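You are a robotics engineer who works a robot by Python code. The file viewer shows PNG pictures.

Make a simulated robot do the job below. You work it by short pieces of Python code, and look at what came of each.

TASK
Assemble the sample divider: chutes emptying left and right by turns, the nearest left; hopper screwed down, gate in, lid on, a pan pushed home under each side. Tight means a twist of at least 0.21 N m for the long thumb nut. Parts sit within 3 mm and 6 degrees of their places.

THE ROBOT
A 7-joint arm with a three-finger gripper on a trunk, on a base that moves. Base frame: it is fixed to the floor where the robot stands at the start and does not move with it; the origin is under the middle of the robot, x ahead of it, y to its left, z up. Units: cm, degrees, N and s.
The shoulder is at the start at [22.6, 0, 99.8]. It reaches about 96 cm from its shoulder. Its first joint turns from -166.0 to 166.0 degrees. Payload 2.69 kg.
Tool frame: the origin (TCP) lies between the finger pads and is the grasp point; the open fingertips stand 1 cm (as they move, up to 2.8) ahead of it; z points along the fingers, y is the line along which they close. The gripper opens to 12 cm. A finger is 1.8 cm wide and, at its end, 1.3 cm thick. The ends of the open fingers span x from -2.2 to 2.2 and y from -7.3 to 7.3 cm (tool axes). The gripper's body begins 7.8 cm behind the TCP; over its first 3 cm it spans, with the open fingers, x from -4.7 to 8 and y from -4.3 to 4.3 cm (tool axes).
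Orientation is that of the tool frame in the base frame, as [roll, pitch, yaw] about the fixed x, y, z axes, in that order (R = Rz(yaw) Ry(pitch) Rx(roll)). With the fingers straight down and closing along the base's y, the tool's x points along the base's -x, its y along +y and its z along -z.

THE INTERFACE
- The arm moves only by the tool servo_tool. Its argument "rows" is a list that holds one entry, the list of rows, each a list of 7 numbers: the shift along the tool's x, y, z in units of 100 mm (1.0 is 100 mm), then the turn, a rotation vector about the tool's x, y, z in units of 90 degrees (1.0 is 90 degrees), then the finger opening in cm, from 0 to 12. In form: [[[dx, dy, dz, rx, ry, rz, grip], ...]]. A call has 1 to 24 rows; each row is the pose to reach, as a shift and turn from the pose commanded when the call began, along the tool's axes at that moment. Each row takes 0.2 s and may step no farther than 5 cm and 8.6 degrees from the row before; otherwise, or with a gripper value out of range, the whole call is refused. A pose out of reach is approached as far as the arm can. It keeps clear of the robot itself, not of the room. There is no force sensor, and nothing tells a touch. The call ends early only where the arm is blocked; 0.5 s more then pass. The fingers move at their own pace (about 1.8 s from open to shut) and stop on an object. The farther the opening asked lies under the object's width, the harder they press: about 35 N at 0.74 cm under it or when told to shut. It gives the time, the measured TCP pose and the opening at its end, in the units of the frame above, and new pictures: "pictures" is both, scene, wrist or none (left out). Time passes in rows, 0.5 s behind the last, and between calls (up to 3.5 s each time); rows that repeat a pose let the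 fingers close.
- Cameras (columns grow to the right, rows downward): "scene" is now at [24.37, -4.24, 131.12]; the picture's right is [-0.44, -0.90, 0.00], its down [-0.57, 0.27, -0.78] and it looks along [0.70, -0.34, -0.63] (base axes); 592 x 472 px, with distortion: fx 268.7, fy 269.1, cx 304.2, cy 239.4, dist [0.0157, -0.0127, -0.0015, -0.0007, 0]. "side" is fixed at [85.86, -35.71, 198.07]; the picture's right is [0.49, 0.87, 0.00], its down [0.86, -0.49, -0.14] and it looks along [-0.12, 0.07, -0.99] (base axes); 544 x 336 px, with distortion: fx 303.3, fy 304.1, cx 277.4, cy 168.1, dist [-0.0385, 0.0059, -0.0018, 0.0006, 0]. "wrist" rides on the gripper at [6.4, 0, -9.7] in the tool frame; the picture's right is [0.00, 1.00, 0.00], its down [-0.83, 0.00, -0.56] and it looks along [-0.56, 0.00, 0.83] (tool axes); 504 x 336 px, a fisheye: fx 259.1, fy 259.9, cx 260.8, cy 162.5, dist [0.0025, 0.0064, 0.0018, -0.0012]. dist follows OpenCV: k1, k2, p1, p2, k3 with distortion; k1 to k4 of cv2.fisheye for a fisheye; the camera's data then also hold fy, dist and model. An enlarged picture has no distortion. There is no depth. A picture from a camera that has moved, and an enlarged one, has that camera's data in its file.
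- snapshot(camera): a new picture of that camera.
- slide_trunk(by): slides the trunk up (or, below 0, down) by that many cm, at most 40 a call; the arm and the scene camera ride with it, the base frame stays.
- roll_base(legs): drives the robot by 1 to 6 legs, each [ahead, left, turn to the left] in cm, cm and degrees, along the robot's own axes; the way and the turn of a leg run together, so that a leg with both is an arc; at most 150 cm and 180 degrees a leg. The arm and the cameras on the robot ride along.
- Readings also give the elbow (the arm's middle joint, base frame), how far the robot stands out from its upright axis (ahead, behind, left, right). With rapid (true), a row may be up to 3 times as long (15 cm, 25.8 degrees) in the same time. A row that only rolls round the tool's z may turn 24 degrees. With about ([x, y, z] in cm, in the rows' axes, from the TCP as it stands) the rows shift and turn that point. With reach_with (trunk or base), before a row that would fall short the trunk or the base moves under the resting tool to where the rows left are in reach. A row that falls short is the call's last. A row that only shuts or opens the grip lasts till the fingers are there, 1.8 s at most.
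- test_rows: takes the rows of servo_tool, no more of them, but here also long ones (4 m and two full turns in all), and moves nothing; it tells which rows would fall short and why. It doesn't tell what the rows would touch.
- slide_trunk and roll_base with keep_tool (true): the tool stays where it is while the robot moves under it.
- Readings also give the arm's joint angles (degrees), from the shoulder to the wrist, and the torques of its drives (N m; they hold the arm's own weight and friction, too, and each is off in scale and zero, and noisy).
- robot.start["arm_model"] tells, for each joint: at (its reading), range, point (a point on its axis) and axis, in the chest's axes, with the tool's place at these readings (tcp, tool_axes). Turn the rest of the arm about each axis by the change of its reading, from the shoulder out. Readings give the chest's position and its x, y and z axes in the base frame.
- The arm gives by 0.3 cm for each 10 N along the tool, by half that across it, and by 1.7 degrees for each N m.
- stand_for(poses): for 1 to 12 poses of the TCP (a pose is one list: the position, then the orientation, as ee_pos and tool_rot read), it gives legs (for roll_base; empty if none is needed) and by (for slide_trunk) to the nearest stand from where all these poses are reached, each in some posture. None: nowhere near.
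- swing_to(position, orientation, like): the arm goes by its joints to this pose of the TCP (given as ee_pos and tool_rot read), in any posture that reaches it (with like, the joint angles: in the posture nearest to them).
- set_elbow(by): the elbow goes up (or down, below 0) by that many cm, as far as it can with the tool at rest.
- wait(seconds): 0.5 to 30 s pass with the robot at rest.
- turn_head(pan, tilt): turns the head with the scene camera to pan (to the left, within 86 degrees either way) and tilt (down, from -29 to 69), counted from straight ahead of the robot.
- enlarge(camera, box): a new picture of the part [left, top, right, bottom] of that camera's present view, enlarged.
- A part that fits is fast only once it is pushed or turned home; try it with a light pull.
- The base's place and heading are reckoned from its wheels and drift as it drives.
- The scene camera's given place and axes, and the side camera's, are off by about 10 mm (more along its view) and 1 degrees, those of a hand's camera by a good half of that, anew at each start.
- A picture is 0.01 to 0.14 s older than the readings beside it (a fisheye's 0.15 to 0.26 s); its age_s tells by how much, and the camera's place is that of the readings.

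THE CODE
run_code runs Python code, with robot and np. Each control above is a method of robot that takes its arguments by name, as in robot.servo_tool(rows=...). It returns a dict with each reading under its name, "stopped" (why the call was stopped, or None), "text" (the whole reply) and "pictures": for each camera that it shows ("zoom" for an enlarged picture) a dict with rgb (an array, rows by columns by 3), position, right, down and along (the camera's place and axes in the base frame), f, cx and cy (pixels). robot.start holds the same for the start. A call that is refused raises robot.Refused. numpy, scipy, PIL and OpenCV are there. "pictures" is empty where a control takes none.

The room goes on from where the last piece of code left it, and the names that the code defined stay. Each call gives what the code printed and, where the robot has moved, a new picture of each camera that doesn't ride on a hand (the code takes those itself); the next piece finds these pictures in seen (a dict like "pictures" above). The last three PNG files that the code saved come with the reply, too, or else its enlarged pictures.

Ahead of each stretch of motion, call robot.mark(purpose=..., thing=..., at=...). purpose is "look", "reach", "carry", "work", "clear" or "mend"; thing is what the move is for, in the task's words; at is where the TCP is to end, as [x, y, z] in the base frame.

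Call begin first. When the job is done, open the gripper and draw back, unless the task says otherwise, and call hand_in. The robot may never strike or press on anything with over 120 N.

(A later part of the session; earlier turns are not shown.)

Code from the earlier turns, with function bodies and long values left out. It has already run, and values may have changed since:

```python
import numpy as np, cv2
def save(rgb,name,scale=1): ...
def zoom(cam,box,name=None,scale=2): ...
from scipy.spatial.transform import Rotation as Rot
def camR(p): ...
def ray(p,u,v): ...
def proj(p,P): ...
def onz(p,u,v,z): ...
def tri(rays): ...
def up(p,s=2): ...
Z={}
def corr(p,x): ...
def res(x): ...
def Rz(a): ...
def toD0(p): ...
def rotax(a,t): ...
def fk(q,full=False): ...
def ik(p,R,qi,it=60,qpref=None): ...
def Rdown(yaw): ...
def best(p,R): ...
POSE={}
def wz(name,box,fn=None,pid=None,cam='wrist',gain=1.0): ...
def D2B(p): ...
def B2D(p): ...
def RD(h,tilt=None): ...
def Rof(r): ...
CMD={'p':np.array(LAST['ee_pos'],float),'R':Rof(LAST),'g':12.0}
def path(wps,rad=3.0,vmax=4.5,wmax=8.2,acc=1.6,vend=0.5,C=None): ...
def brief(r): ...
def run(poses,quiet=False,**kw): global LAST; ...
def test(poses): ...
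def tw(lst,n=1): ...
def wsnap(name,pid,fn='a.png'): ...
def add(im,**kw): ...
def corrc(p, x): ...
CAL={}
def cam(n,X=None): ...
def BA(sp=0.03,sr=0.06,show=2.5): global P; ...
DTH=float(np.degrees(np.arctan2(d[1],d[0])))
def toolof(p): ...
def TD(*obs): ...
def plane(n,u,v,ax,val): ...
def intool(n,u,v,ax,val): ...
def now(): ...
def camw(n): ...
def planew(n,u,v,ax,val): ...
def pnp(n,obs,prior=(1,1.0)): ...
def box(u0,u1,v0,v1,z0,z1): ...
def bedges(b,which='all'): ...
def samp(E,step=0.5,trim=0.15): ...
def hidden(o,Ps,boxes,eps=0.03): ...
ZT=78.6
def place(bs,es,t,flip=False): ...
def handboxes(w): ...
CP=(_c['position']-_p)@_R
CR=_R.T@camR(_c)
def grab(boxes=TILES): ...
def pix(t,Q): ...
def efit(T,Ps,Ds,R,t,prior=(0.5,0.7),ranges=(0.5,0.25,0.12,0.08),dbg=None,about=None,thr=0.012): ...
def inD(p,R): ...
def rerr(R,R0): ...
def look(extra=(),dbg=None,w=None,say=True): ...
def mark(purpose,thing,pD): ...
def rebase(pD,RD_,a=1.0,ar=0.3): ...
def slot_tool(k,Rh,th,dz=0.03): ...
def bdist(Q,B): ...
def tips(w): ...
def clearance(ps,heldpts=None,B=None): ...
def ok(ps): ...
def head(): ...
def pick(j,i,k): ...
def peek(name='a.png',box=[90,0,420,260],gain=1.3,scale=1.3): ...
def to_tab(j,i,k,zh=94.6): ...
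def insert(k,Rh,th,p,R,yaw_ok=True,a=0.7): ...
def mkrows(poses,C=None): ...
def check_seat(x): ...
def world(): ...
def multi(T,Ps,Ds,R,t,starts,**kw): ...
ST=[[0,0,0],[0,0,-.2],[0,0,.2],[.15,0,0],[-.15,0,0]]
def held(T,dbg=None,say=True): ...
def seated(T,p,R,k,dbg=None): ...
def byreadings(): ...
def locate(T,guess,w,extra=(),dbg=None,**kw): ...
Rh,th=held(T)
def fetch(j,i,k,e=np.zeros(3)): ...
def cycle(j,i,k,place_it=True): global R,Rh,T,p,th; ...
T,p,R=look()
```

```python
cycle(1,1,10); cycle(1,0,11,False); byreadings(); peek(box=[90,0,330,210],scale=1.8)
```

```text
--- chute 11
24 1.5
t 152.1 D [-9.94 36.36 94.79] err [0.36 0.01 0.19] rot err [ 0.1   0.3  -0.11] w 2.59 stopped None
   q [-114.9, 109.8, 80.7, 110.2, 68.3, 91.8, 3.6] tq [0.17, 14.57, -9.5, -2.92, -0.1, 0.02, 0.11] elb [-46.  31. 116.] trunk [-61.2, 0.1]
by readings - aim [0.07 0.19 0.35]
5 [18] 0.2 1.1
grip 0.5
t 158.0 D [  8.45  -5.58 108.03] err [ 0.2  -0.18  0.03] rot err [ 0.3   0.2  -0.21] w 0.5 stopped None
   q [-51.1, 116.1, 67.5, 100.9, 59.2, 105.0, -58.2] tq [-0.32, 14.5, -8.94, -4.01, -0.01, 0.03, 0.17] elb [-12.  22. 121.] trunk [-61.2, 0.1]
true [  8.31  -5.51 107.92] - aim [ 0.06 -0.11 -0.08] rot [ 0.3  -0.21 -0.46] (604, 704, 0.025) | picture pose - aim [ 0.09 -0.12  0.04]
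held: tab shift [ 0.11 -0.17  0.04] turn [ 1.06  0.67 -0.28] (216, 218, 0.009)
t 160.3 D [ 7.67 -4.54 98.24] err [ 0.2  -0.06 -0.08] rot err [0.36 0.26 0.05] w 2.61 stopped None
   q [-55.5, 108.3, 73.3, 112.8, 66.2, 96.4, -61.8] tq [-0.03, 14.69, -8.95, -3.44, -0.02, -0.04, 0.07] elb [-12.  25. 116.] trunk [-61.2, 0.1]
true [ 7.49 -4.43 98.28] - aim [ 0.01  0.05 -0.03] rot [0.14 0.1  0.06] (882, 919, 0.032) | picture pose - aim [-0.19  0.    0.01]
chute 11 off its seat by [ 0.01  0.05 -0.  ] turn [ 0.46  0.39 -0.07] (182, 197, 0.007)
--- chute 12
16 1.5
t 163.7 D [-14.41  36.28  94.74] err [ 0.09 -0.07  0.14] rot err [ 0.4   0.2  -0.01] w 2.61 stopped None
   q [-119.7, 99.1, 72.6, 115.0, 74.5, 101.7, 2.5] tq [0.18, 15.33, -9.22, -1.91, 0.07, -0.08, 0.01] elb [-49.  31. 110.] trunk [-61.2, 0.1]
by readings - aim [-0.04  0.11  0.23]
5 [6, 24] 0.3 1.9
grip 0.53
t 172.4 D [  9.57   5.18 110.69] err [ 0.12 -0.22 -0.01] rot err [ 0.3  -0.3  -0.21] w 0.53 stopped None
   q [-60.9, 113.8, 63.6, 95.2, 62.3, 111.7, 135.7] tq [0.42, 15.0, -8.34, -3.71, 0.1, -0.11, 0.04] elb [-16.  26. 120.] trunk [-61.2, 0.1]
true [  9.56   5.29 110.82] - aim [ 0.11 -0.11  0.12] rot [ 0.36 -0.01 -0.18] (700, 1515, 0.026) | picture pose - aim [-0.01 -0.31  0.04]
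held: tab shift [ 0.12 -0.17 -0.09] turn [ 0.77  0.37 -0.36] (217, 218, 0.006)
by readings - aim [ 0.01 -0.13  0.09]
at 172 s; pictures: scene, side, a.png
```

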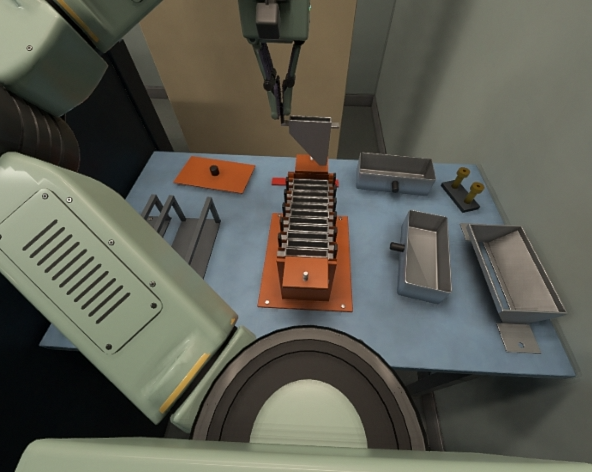

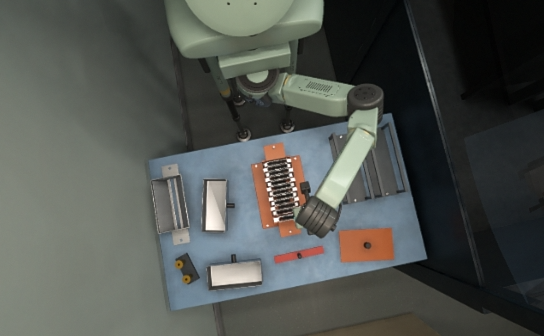

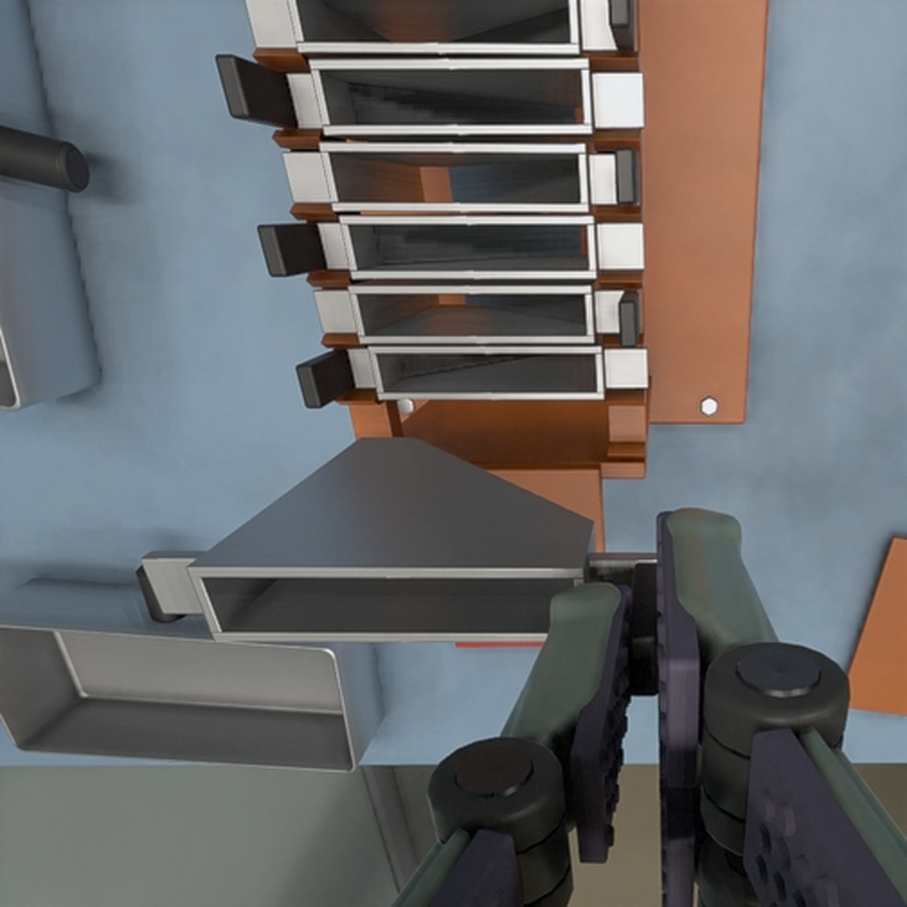

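```python
x=insert(11,Rh,th,p,R,False)
for k in (9,10): seated(*look(say=False),k)
zoom('scene',[265,165,355,265],'a.png')
wz('s6_h',[455,215,580,360],'b.png',6,cam='scene',gain=1.2)
wz('sd6_h',[145,158,215,250],'c.png',None,cam='side',gain=1.2)
```

```text
t 175.8 D [  9.68   4.44 102.03] err [ 0.27 -0.2   0.03] rot err [0.2  0.3  0.19] w 2.61 stopped None
   q [-62.2, 107.1, 69.6, 105.0, 67.5, 104.6, 131.8] tq [-0.14, 16.0, -9.15, -2.69, 0.11, -0.01, 0.02] elb [-16.  28. 115.] trunk [-61.2, 0.1]
true [  9.57   4.6  101.83] - aim [ 0.16 -0.04 -0.17] rot [0.37 0.29 0.1 ] (556, 1464, 0.022) | picture pose - aim [ 0.22 -0.18  0.09]
chute 12 off its seat by [-0.01  0.06  0.15] turn [ 0.51 -2.    0.12] (167, 143, 0.005)
chute 10 off its seat by [-0.02  0.11  0.29] turn [ 0.28 -0.47  0.21] (171, 151, 0.006)
chute 11 off its seat by [-0.09  0.12  0.23] turn [-0.54 -1.48 -0.02] (168, 163, 0.006)
at 176 s; pictures: scene, side, a.png, b.png, c.png
```

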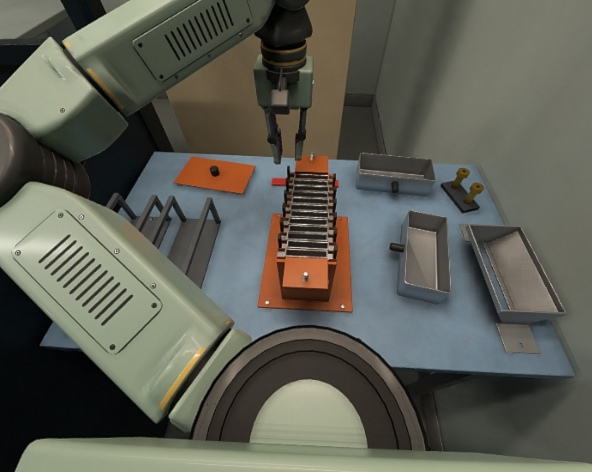

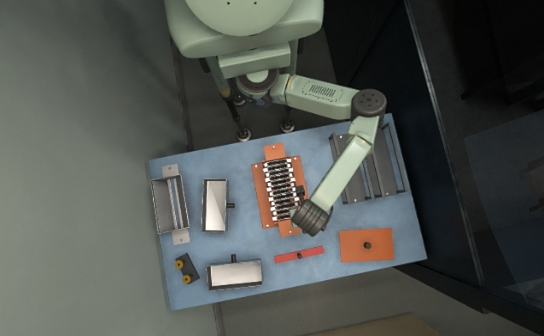

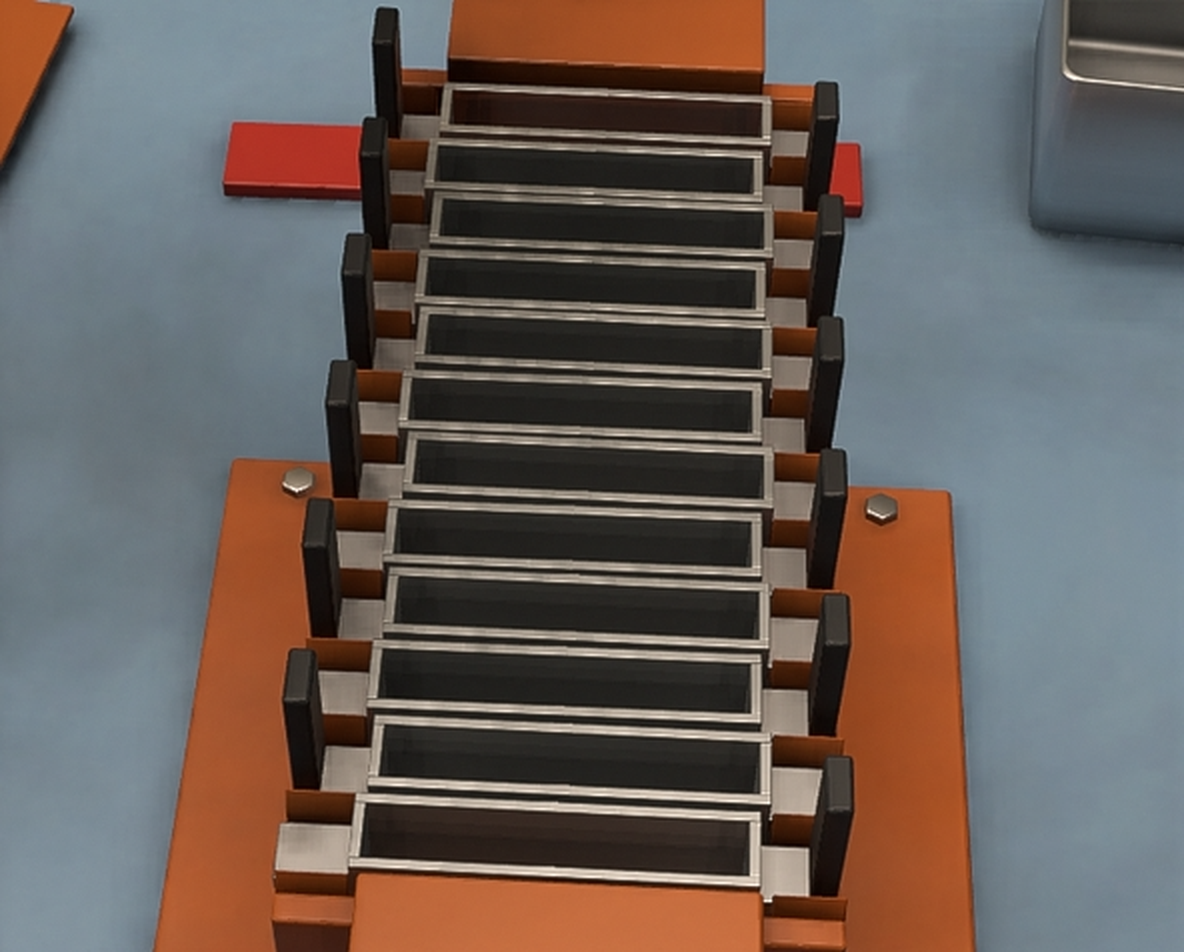

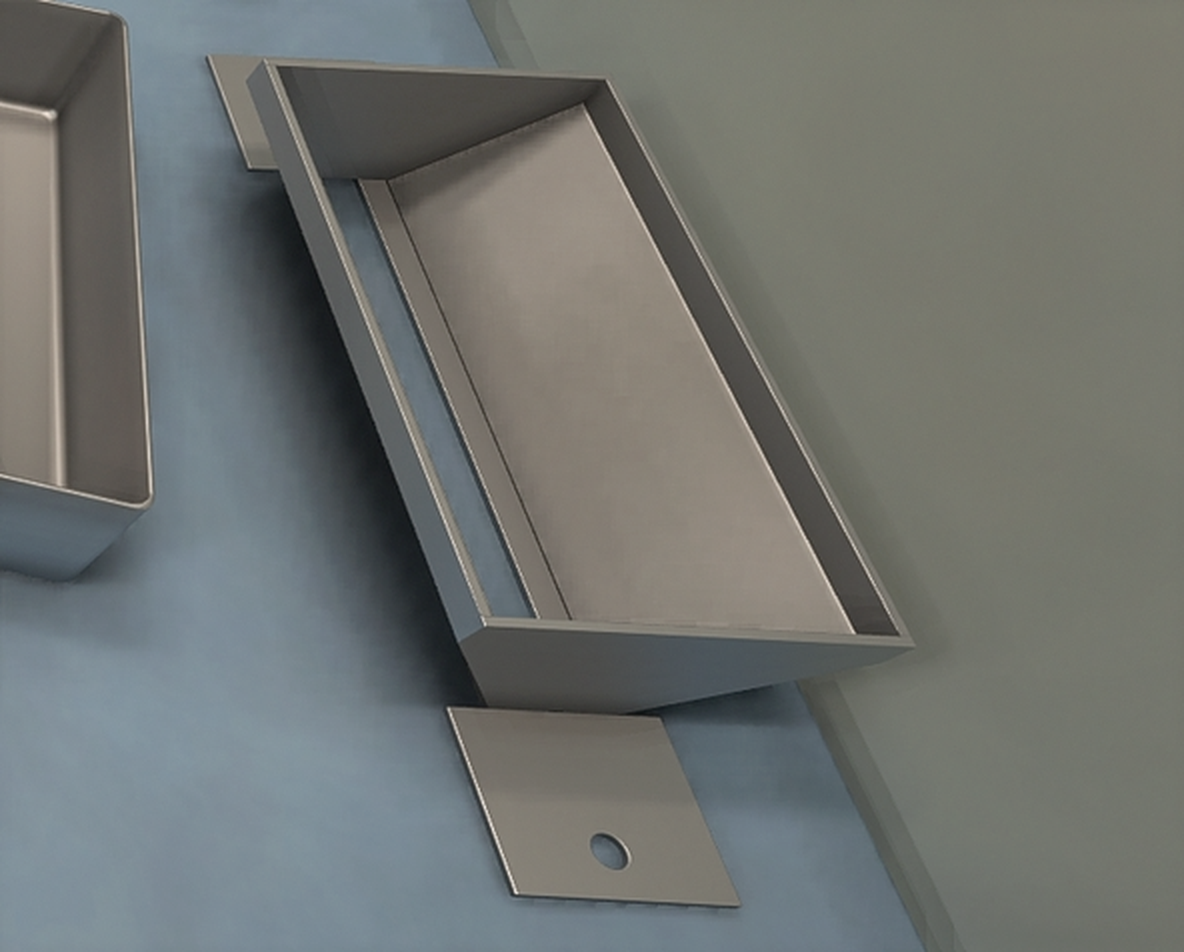

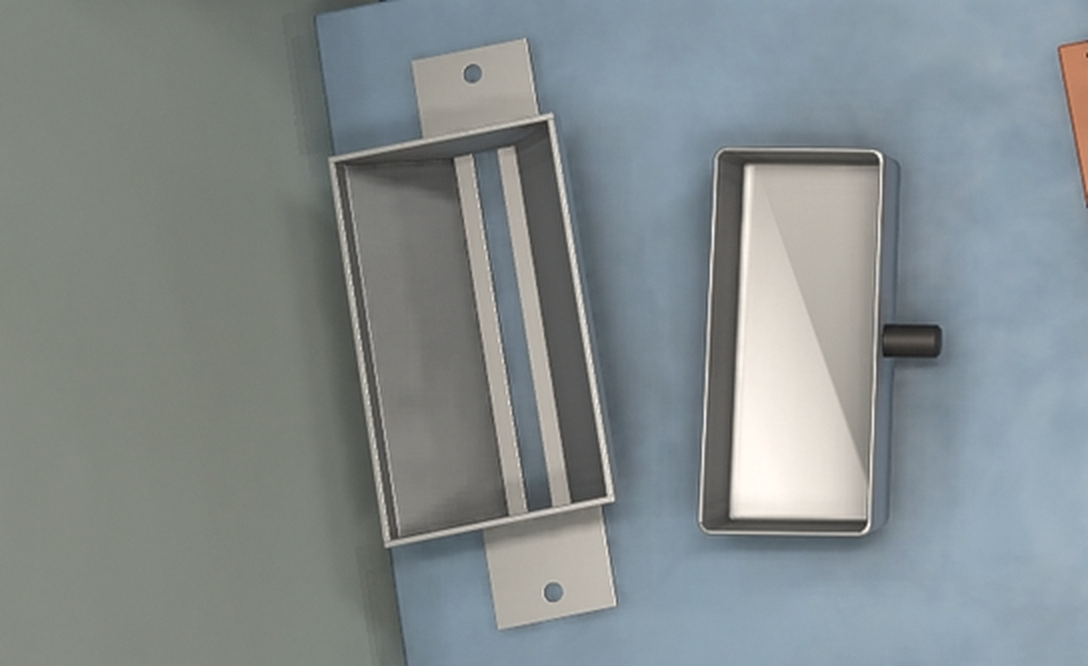

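```python
CAL[('scene',6)]=CAL[('scene',2)]
print('floor line',plane('w0_h',836,0,2,0.3),plane('w0_h',862,188,2,0.3),'skirting top',plane('w0_h',780,0,2,8),plane('w0_h',810,188,2,8))
Z['s6']=seen['scene']; POSE['s6']=('scene',6)
print('camera housing',[np.round(plane('s6',u,v,0,-5.0),1).tolist() for u,v in [(398,46),(381,67),(383,25)]])
add('s6_h',hopNL=(486,627),hopNR=(915,646),hopFR=(607,78),hopFL=(265,59),hophole=(610,851),earNL=(513,893),earNR=(741,904))
print('rim',[np.round(plane('s6_h',u,v,2,85.25),2).tolist() for u,v in [(486,627),(915,646),(607,78),(265,59),(491,618),(897,635),(598,81),(276,66)]])
print('ear',[np.round(plane('s6_h',u,v,2,78.85),2).tolist() for u,v in [(610,851),(513,893),(741,904),(448,708),(662,718),(208,55),(249,167),(590,848),(631,853)]])
print('side holes',plane('sd_hop',370,92,2,78.85),plane('sd_hop',448,594,2,78.85),'ear corners',plane('sd_hop',395,631,2,78.85),plane('sd_hop',510,606,2,78.85))
print('near wall',[np.round(plane('sc_hop',u,v,0,-13.55),2).tolist() for u,v in [(690,624),(681,654),(730,750),(856,738),(1002,620),(1014,593)]])
print('floor',[np.round(plane('sd_hop',u,v,2,78.9),2).tolist() for u,v in [(353,173),(370,170),(395,165),(411,163),(406,519),(423,516),(449,511),(466,508)]])
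print('inner',[np.round(plane('s6_h',u,v,0,6.7),2).tolist() for u,v in [(585,103),(387,180),(357,180)]])
```

```text
floor line [-37.93 -51.19   0.3 ] [-25.73 -51.34   0.3 ] skirting top [-36.83 -53.15   8.  ] [-25.39 -53.27   8.  ]
camera housing [[-5.0, -7.5, 123.6], [-5.0, -6.4, 121.9], [-5.0, -5.8, 125.1]]
rim [[-13.63, -36.65, 85.25], [-13.51, -48.65, 85.25], [6.92, -48.39, 85.25], [7.06, -36.6, 85.25], [-13.35, -36.89, 85.25], [-13.2, -48.3, 85.25], [6.77, -48.02, 85.25], [6.76, -36.89, 85.25]]
ear [[-17.81, -42.6, 78.85], [-19.19, -39.22, 78.85], [-19.13, -45.85, 78.85], [-13.69, -39.29, 78.85], [-13.64, -45.9, 78.85], [12.56, -39.18, 78.85], [7.07, -39.2, 78.85], [-17.76, -42.03, 78.85], [-17.83, -43.21, 78.85]]
side holes [-17.81 -42.53  78.85] [ 11.2  -42.41  78.85] ear corners [ 12.64 -45.64  78.85] [ 12.52 -39.09  78.85]
near wall [[-13.55, -36.62, 85.18], [-13.55, -36.77, 83.82], [-13.55, -40.36, 78.84], [-13.55, -45.25, 78.81], [-13.55, -48.65, 84.0], [-13.55, -48.55, 85.23]]
floor [[-13.33, -44.17, 78.9], [-13.31, -43.18, 78.9], [-13.32, -41.72, 78.9], [-13.26, -40.8, 78.9], [6.65, -44.1, 78.9], [6.67, -43.13, 78.9], [6.68, -41.64, 78.9], [6.7, -40.68, 78.9]]
inner [[6.7, -48.29, 84.09], [6.7, -44.21, 78.95], [6.7, -43.14, 78.86]]
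at 176 s; pictures: none, as the robot has not moved
```

```python
def frameH(t,yaw): return np.array(t,float),Rz(yaw)
# hopper in its own frame: origin in the middle of its underside
HE=bedges(box(-10.3,10.3,-6.0,6.0,0,6.65),'top')+bedges(box(-10.02,10.02,-5.72,5.72,0,6.65),'top')
for s_ in (-1,1):
    HE+=bedges(box(s_*10.35,s_*15.88,-3.3,3.3,0,.25),'top')+[([-10,s_*.73,.28],[10,s_*.73,.28]),([-10,s_*1.7,.3],[10,s_*1.7,.3]),([-10,s_*5.72,5.48],[10,s_*5.72,5.48])]
H0=np.array([-3.3,-42.5,ZT]); HY=0.3
RG=RD(270+HY,[-10,0,0]); gH=H0+Rz(HY)@np.array([-10.16,0,4.65])
mark('reach','hopper',gH)
ps=path([(D2B([2,-14,102.5]),RD(215,[-3,0,0]),3),(D2B(gH+[0,1.8,10.5]),RG,3),(D2B(gH+[0,1.0,6.0]),RG,3,2.5)],rad=[6,2]); ps+=[ps[-1]]*2
print(len(ps),clearance(ps)); ok(ps)
r=run(ps); byreadings()
wsnap('w7',7);
```

```text
18 [2.0, 2.0, 2.2, 2.2, 2.2, 3.9, 7.3, 9.0, 9.0, 9.0, 9.0, 9.0, 9.0, 9.0, 9.0, 9.0, 9.0, 9.0]
t 179.6 D [-13.34 -41.6   89.07] err [ 0.12 -0.05 -0.18] rot err [0.3  0.15 0.06] w 3.0 stopped None
   q [0.3, 104.9, 85.1, 118.1, 79.2, 78.6, -28.9] tq [0.12, 14.74, -9.55, -2.39, 0.04, -0.24, 0.11] elb [  1.  -4. 113.] trunk [-61.2, 0.1]
by readings - aim [-0.    0.14 -0.12]
at 180 s; pictures: scene, side, a.png
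```

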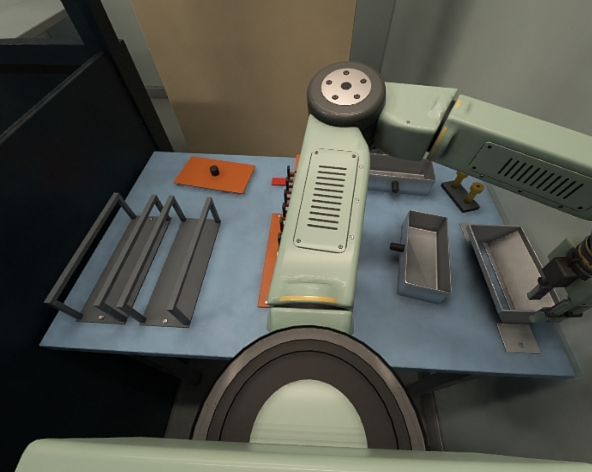

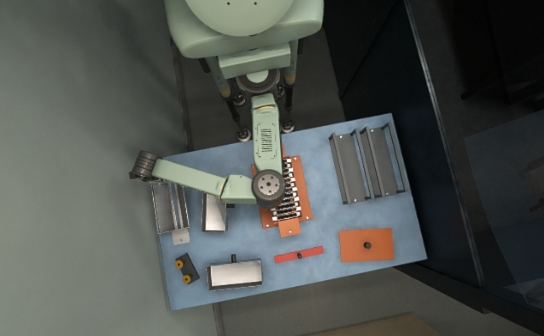

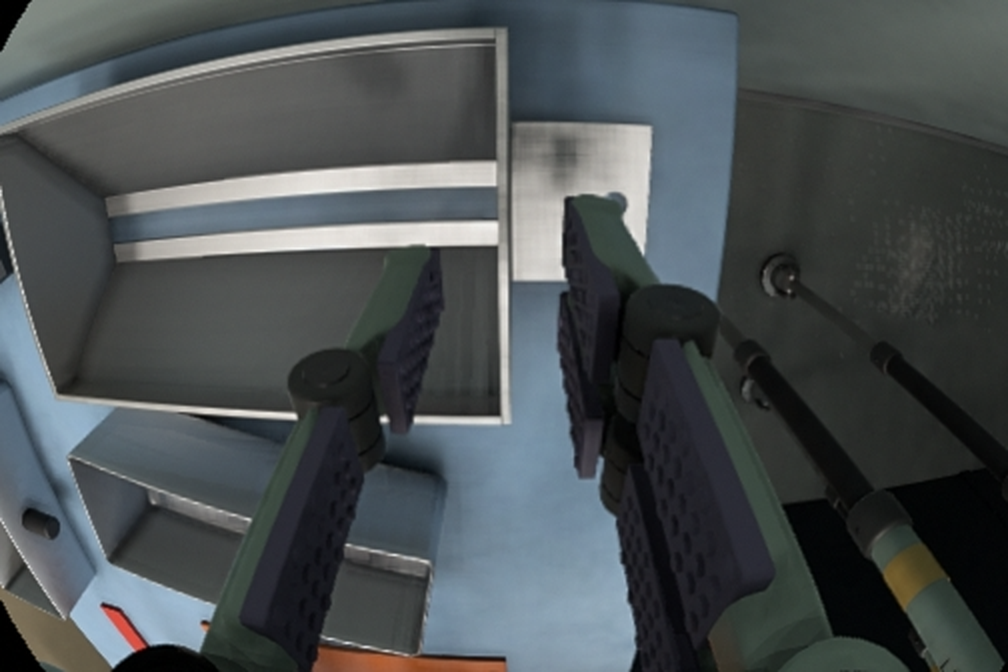

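```python
HBX=[box(-10.3,-10.02,-6,6,3,6.65),box(10.02,10.3,-6,6,3,6.65),box(-10.3,-10.02,-3,3,0,3),box(10.02,10.3,-3,3,0,3),box(-10.3,10.3,5.72,6,5.4,6.65),box(-10.3,10.3,-6,-5.72,5.4,6.65)]
def fitobj(T,E,B,Ro,to,w,starts=ST,step=0.3,dbg=None,**kw):
    """object pose (Ro,to) in the tool frame: guess -> fit"""
    Ps,Ds=samp(E,step); oc=(CP-to)@Ro; k=~hidden(CP,Ps@Ro.T+to,handboxes(w),0)
    if B: k&=~hidden(oc,Ps,B)
    kw.setdefault('prior',(0.4,2)); kw.setdefault('ranges',(0.5,0.25,0.12,0.08)); kw.setdefault('thr',0.006)
    Rn,tn,x,info=multi(T,Ps[k],Ds[k],CR.T@Ro,CR.T@(to-CP),starts,**kw)
    if dbg: efit(T,Ps[k],Ds[k],Rn,tn,ranges=(0.08,),dbg=dbg,thr=0.006)
    print('fit: shift',x[:3],'turn',x[3:],info); return CR@Rn,CR@tn+CP
TILES=[[l,t,l+168,t+168] for t in (0,168) for l in (0,168,336)]
T=grab(TILES); pc,Rc=inD(CMD['p'],CMD['R'])
Ro,to=fitobj(T,HE,HBX,Rc.T@Rz(HY),Rc.T@(H0-pc),3.0,dbg='a.png',about=[-10.16,0,4.65])
print('hopper by aim pose',pc+Rc@to,rerr(Rc@Ro,np.eye(3)),'grip point',pc+Rc@(to+Ro@[-10.16,0,4.65]),gH)
```

```text
fit: shift [-0.03  0.08  0.17] turn [-0.46 -0.1   0.45] (989, 795, 0.013)
hopper by aim pose [ -3.33 -42.38  78.78] [-0.46 -0.1   0.75] grip point [-13.49 -42.48  83.41] [-13.46 -42.55  83.25]
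at 180 s; pictures: a.png
```

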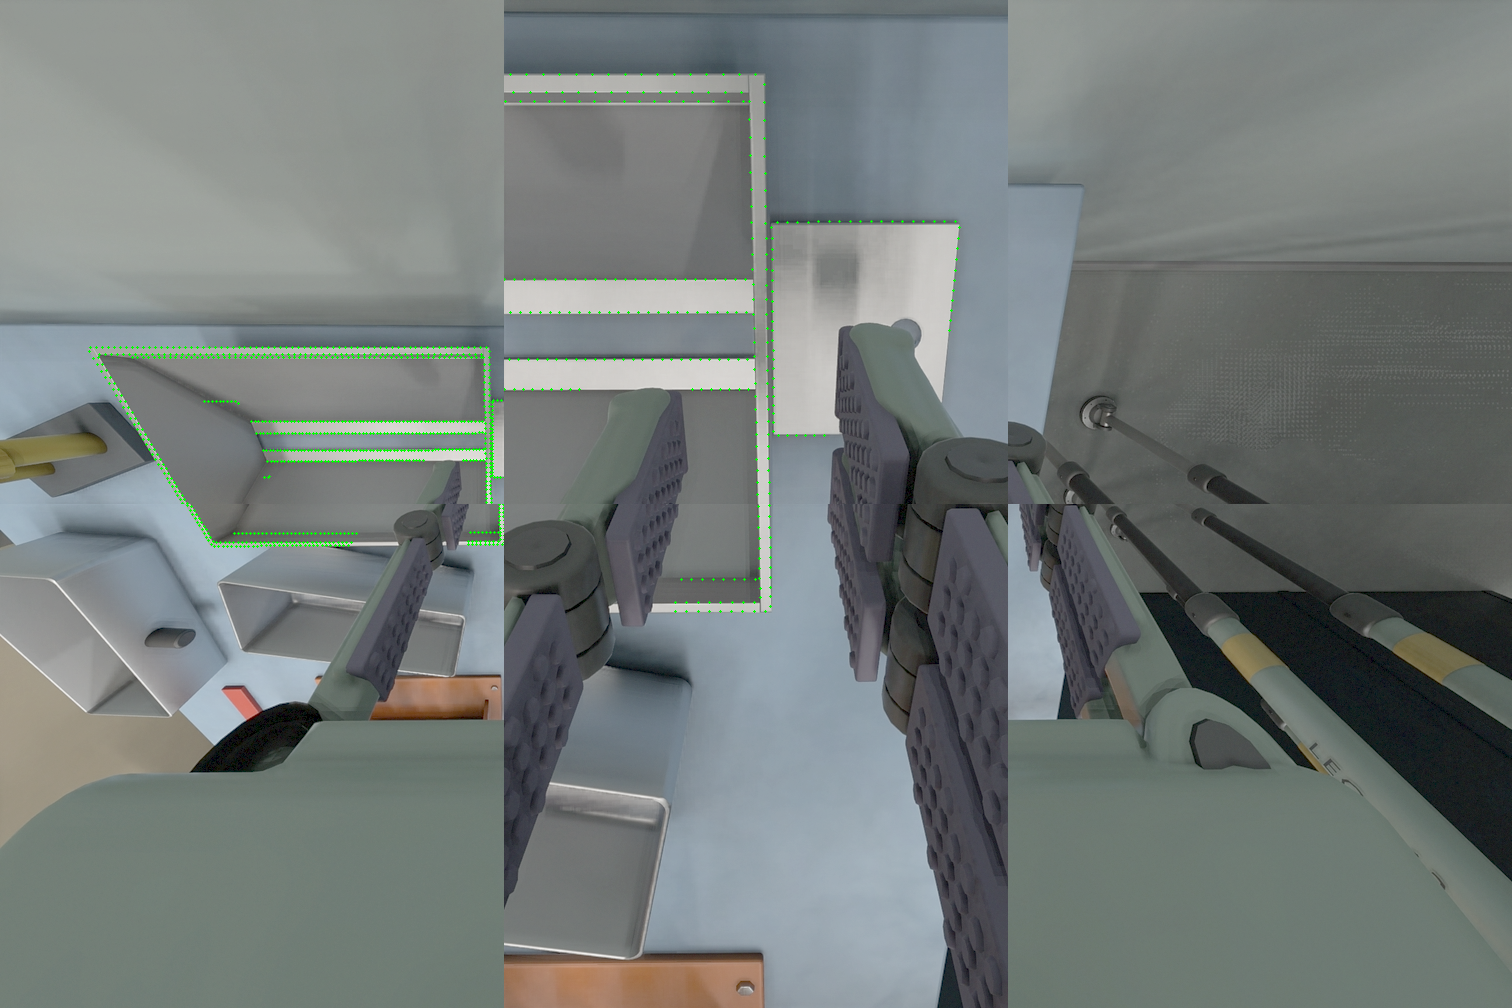

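```python
gH=np.array([-13.38,-42.48,83.38]); RG=RD(270.5,[-10.3,0,0])
ps=path([(D2B(gH),RG,2.4,1.6)]); ps+=[ps[-1],(ps[-1][0],RG,0.0),(ps[-1][0],RG,0.0)]
r=run(ps); tq0=np.array(r['joint torques'])
T=grab(TILES); pc,Rc=inD(CMD['p'],CMD['R'])
Ro0,to0=fitobj(T,HE,HBX,Rc.T@Rz(HY),Rc.T@(H0+[0,0,.1]-pc),0.4,about=[-10.16,0,4.65])
assert 0.15<r['width']<0.6
mark('carry','hopper',[-10.16,0,100.2])
ps=path([(D2B(gH+[0,0.5,8]),RG,0,2.0)],vend=0.3,acc=0.8); ps+=[ps[-1]]*2
r=run(ps)
T=grab(TILES); Ro,to=fitobj(T,HE,HBX,Ro0,to0,0.4,about=[-10.16,0,4.65],prior=(0.4,4),ranges=(1.0,.5,.25,.12,.08),dbg='a.png')
```

```text
t 182.0 D [-13.4  -42.56  83.21] err [-0.02 -0.08 -0.17] rot err [ 0.2   0.11 -0.23] w 0.33 stopped None
   q [2.1, 100.3, 91.8, 118.3, 86.7, 74.8, -30.4] tq [-0.58, 15.54, -9.64, -1.86, 0.28, -0.01, 0.0] elb [  1.  -6. 110.] trunk [-61.2, 0.1]
fit: shift [ 0.05  0.01 -0.04] turn [-0.2  -0.15  0.32] (585, 687, 0.01)
t 183.9 D [-13.1  -42.18  91.28] err [ 0.28 -0.2  -0.1 ] rot err [ 0.4  0.5 -0.1] w 0.33 stopped None
   q [0.7, 105.5, 82.6, 116.2, 77.0, 80.6, -27.9] tq [0.47, 16.18, -11.03, -2.78, 0.63, -0.22, 0.13] elb [  0.  -5. 114.] trunk [-61.2, 0.1]
fit: shift [0.05 0.01 0.09] turn [-0.53  1.37 -0.14] (644, 690, 0.013)
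at 184 s; pictures: scene, side, a.png
```

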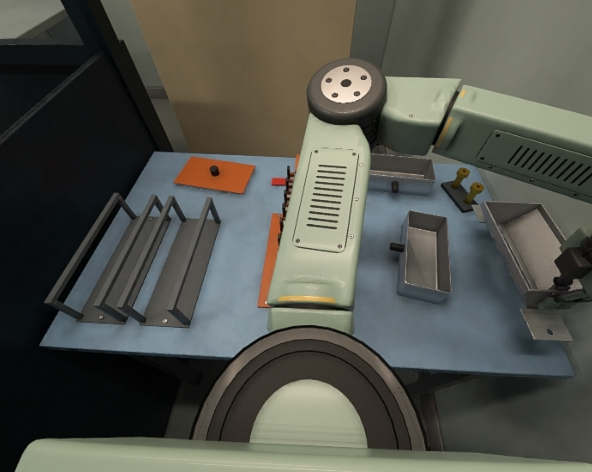

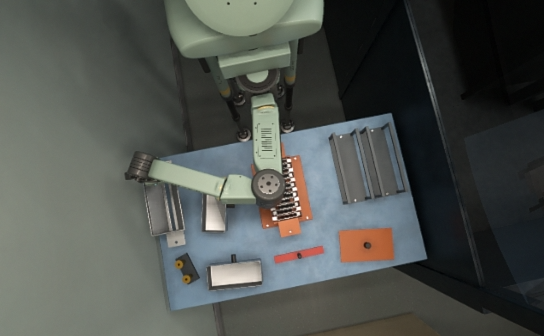

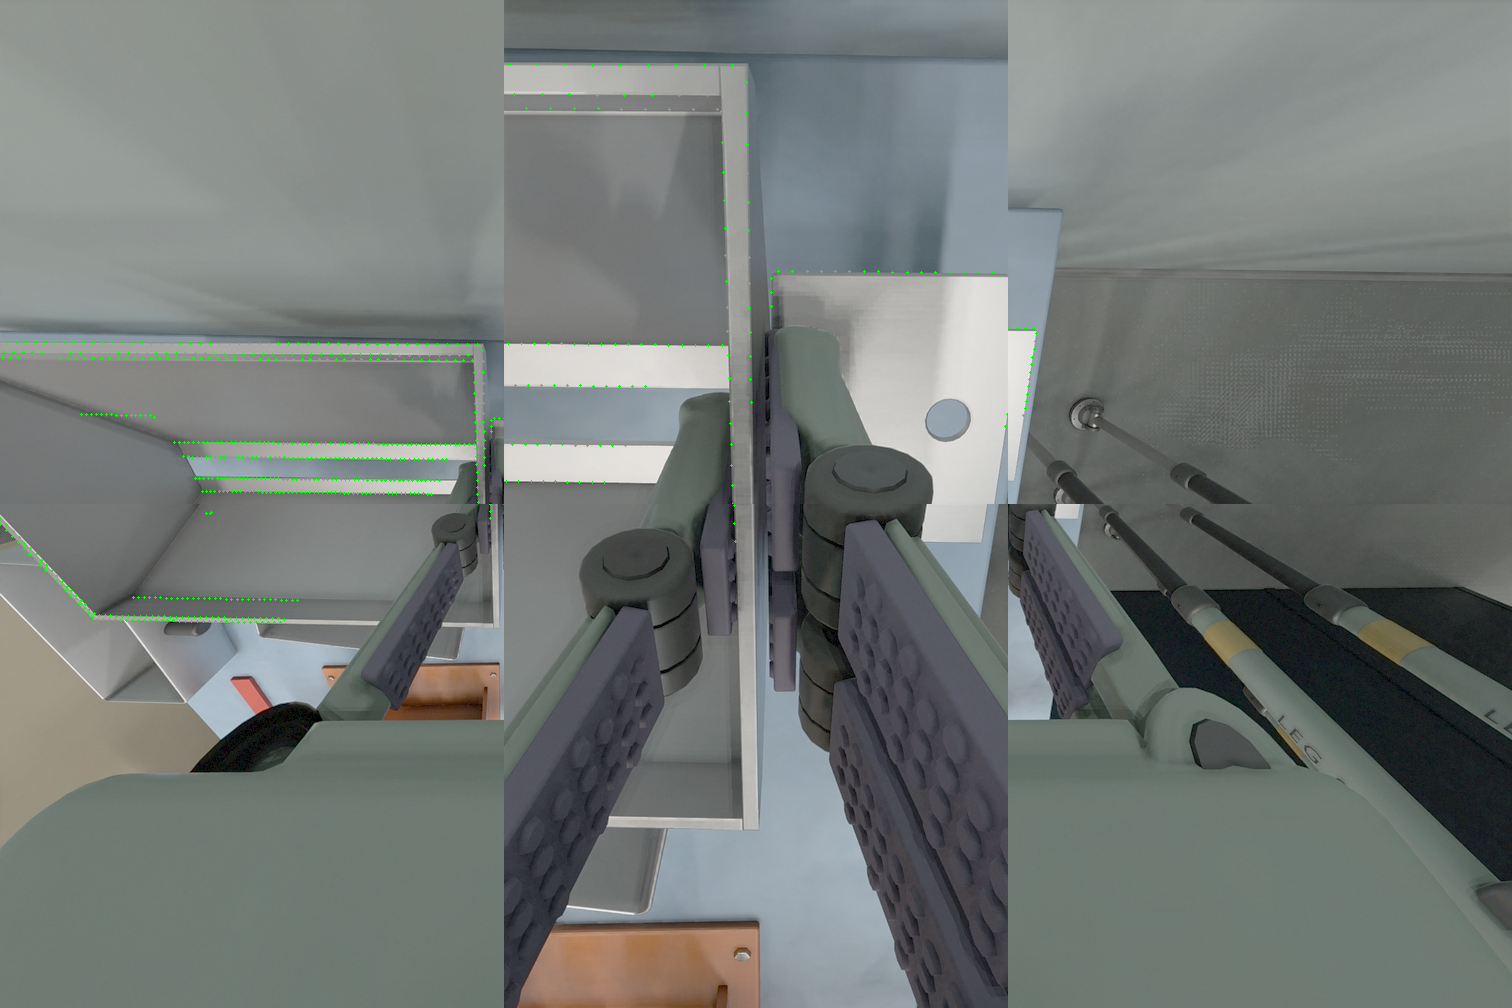

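```python
def tool_for(Ro,to,tD,Rd=np.eye(3)):
    R=Rd@Ro.T; return np.array(tD,float)-R@to,R
pt,Rt=tool_for(Ro,to,[0,0,98.6],Rot.from_rotvec(np.radians([-.15,-.35,0])).as_matrix()); print(pt,rerr(Rt,Rz(-DTH)@RG))
Rb=Rz(DTH)@Rt
ps=path([(D2B([-12.5,-37,104.8]),Rb,0,3),(D2B(pt+[0,0,1.6]),Rb,0,3.2),(D2B(pt),Rb,0,1)],rad=[6,.8],vend=0.3,acc=0.9); ps+=[ps[-1]]*2
HP=samp(HE+bedges(box(-15.9,15.9,-3.3,3.3,0,.25)),0.6,0)[0]@Ro.T+to
print(len(ps),clearance(ps,HP)); ok(ps)
r=run(ps)
T=grab(TILES); Ro,to=fitobj(T,HE,HBX,Ro,to,0.4,about=[-10.16,0,4.65])
wsnap('w8',8)
wz('sd8',[245,138,325,242],'b.png',None,cam='side')
wz('s8',[260,215,360,300],'c.png',8,cam='scene');
```

```text
[-10.21   0.07 103.17] [ 0.59 -1.57 -0.47]
22 [9.0, 9.0, 9.0, 9.0, 9.0, 9.0, 9.0, 9.0, 9.0, 9.0, 9.0, 9.0, 6.4, 3.7, 2.7, 2.8, 2.7, 2.6, 2.0, 1.4, 1.4, 1.4]
t 188.4 D [-10.19  -0.16 103.17] err [ 0.01 -0.23 -0.  ] rot err [ 0.32  0.1  -0.08] w 0.33 stopped None
   q [-82.6, 102.4, 48.1, 137.0, 46.6, 97.7, 24.9] tq [-0.54, 10.88, -7.88, -6.56, 0.25, -0.58, 0.12] elb [-28.  33. 114.] trunk [-61.2, 0.1]
fit: shift [-0.01  0.01  0.02] turn [-0.03  0.13 -0.  ] (656, 687, 0.014)
at 188 s; pictures: scene, side, a.png, b.png, c.png
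```

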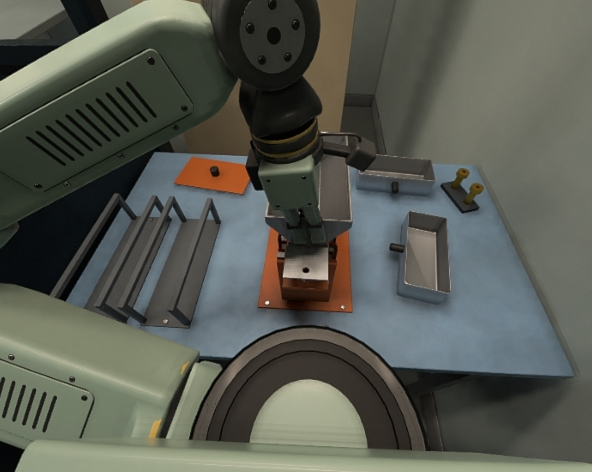

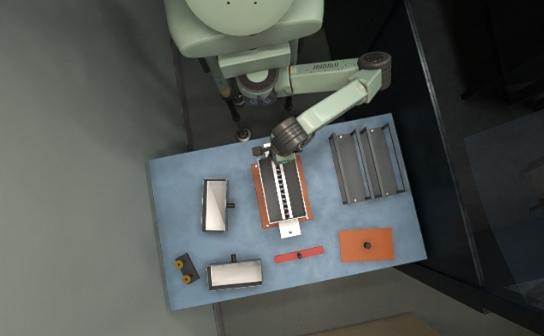

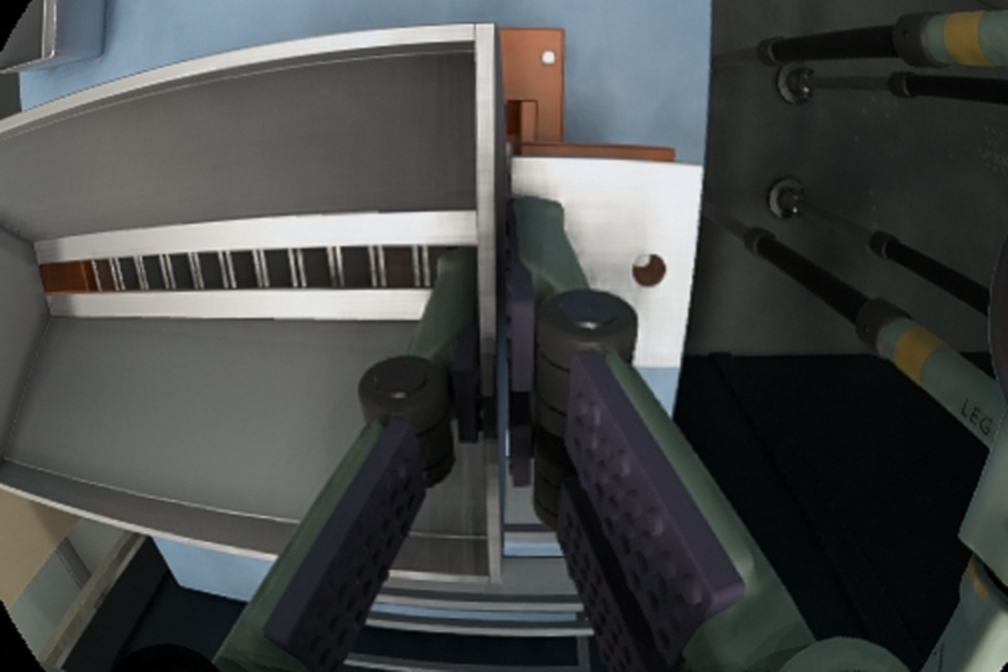

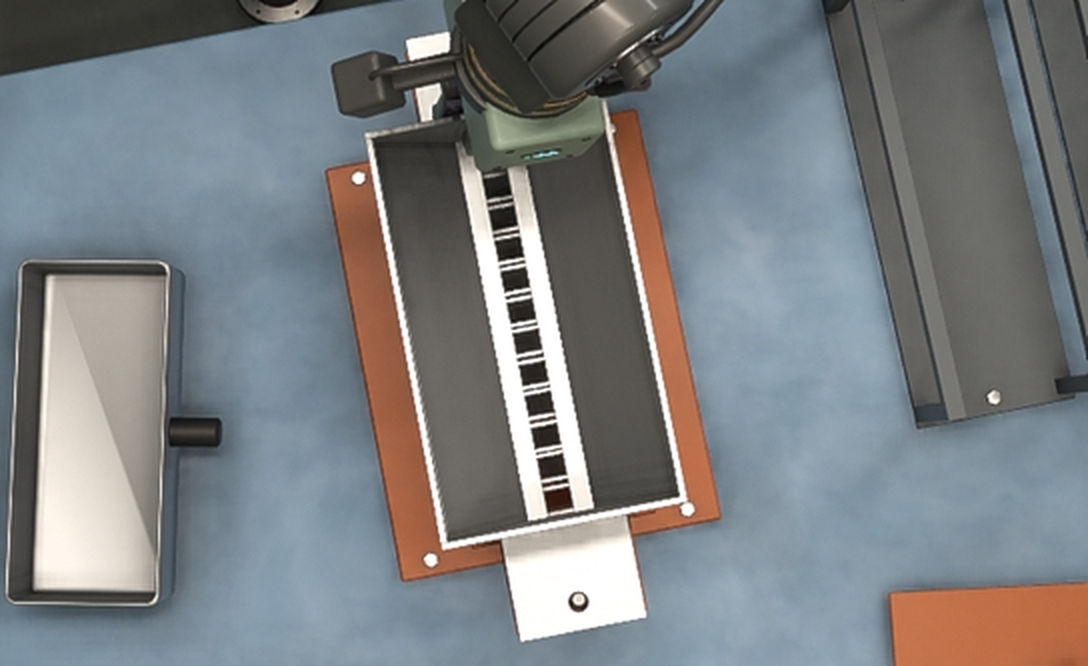

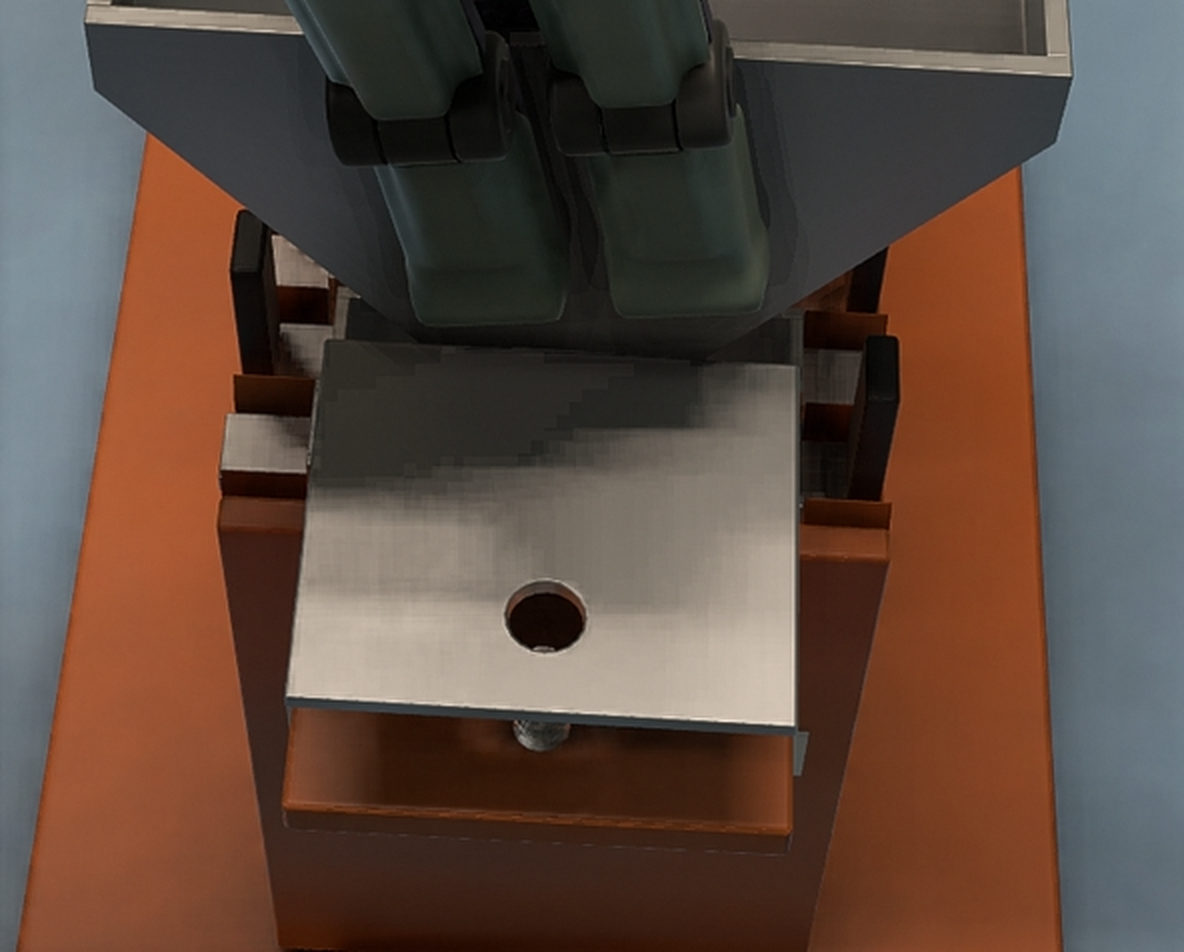

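```python
CAL[('scene',8)]=CAL[('scene',2)]
wz('sd8b',[272,212,308,242],'a.png',None,cam='side')
wz('w8b',[250,55,365,195],'b.png',8)
print('head: near hole',plane('s8',545,615,2,98.85),'corners',plane('s8',286,697,2,98.85),plane('s8',797,726,2,98.85))
print('head: shelf',plane('s8',283,803,2,95.57),plane('s8',792,831,2,95.57))
print('side: ear corner',plane('sd8',406,39,2,98.85),'far',plane('sd8',520,642,2,98.85),plane('sd8',647,617,2,98.85))
print(TD(('sd8',406,39),('s8',797,726)),TD(('sd8',365,135),('s8',1073,77)))
```

```text
head: near hole [-14.52  -0.03  98.85] corners [-15.9    3.22  98.85] [-15.94  -3.31  98.85]
head: shelf [-15.83   3.45  95.57] [-15.85  -3.52  95.57]
side: ear corner [-15.91  -3.29  98.85] far [15.94 -3.41 98.85] [15.96  3.18 98.85]
(array([-15.92,  -3.3 ,  98.81]), array([0.01, 0.01])) (array([-10.21,  -6.13, 105.1 ]), array([0.01, 0.01]))
at 188 s; pictures: a.png, b.png
```

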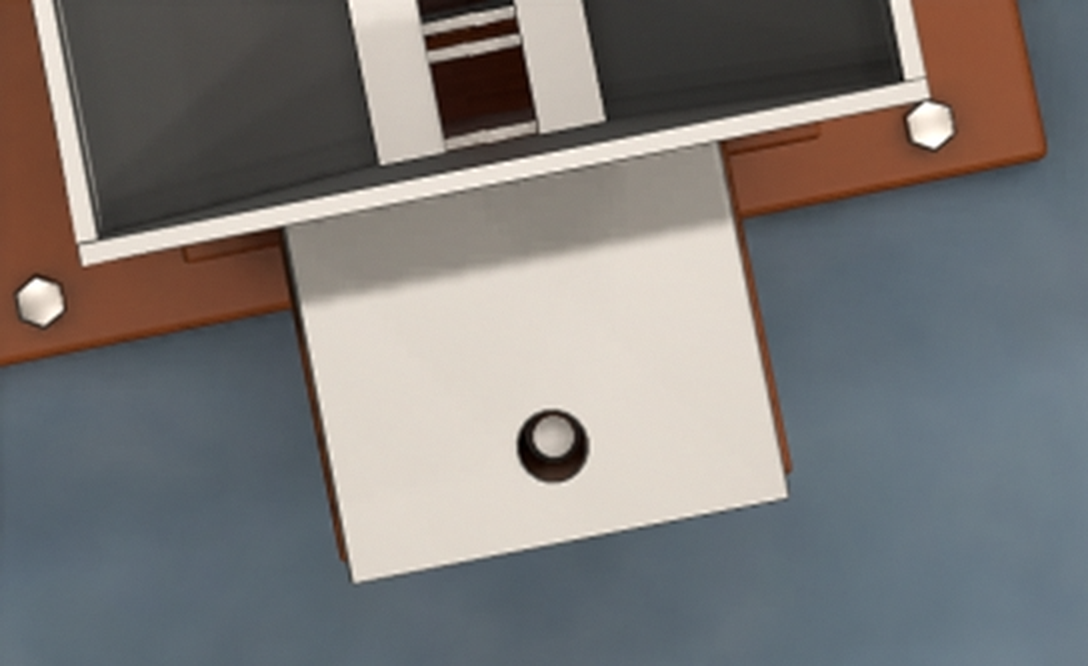

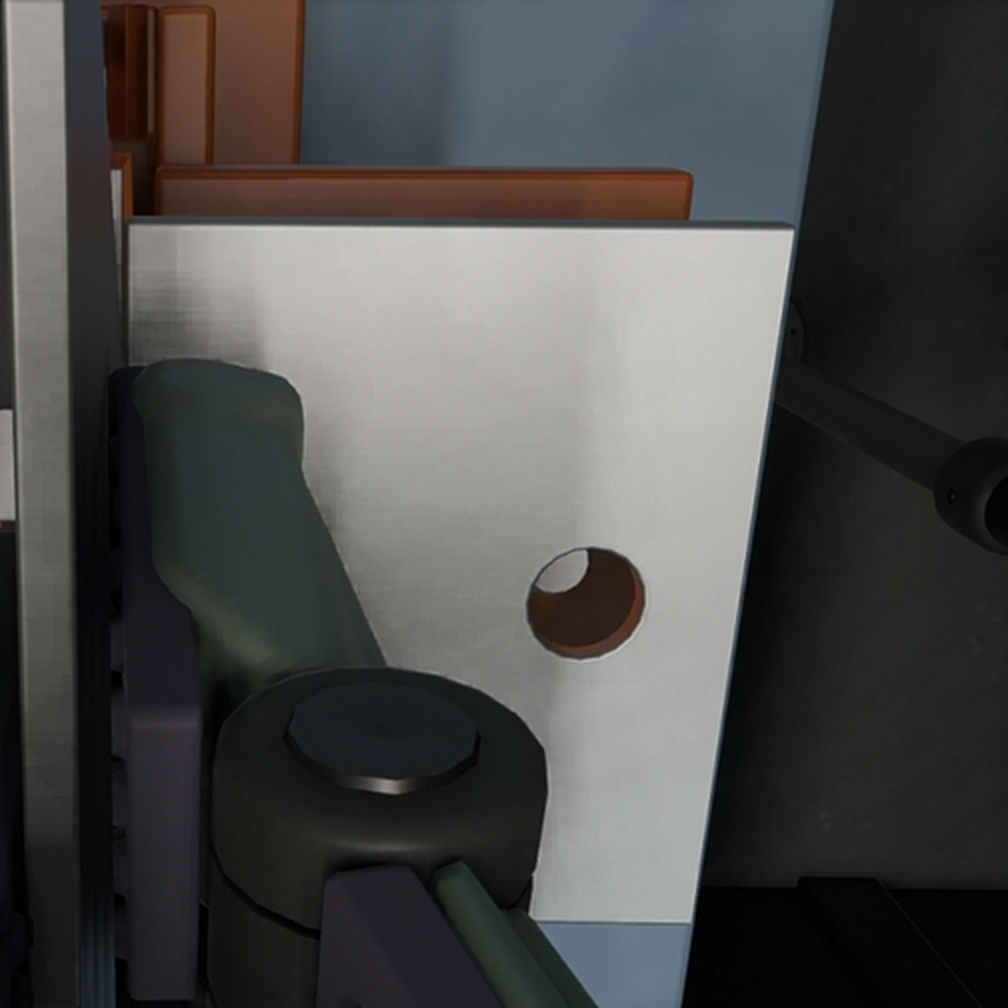

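```python
c=B2D(CMD['p']); Rb=CMD['R']; R2=Rz(DTH)@Rot.from_rotvec(np.radians([0,0.8,0])).as_matrix()@Rz(-DTH)@Rb
ps=path([(D2B(c+[0,.03,-2.5]),Rb,0,0.6),(D2B(c+[0,.03,-3.05]),R2,0,0.3)],rad=.2,vend=0.25); ps+=[ps[-1]]*2
r=run(ps); byreadings()
wz('sd8b',[272,212,308,242],'a.png',None,cam='side')
wz('s9',[275,250,340,305],'b.png',8,cam='scene');
T=grab(TILES); Ro,to=fitobj(T,HE,HBX,Ro,to,0.4,about=[-10.16,0,4.65])
```

```text
t 190.3 D [-10.09   0.03 100.32] err [ 0.12 -0.07  0.2 ] rot err [ 0.02 -0.5  -0.02] w 0.33 stopped None
   q [-83.6, 100.1, 51.7, 140.1, 49.9, 95.6, 25.2] tq [0.5, 11.57, -6.02, -4.41, -0.17, -0.32, 0.11] elb [-28.  33. 112.] trunk [-61.2, 0.1]
by readings - aim [0.04 0.16 0.31]
fit: shift [ 0.    0.   -0.02] turn [ 0.06 -0.22 -0.01] (652, 687, 0.013)
at 190 s; pictures: scene, side, a.png, b.png
```

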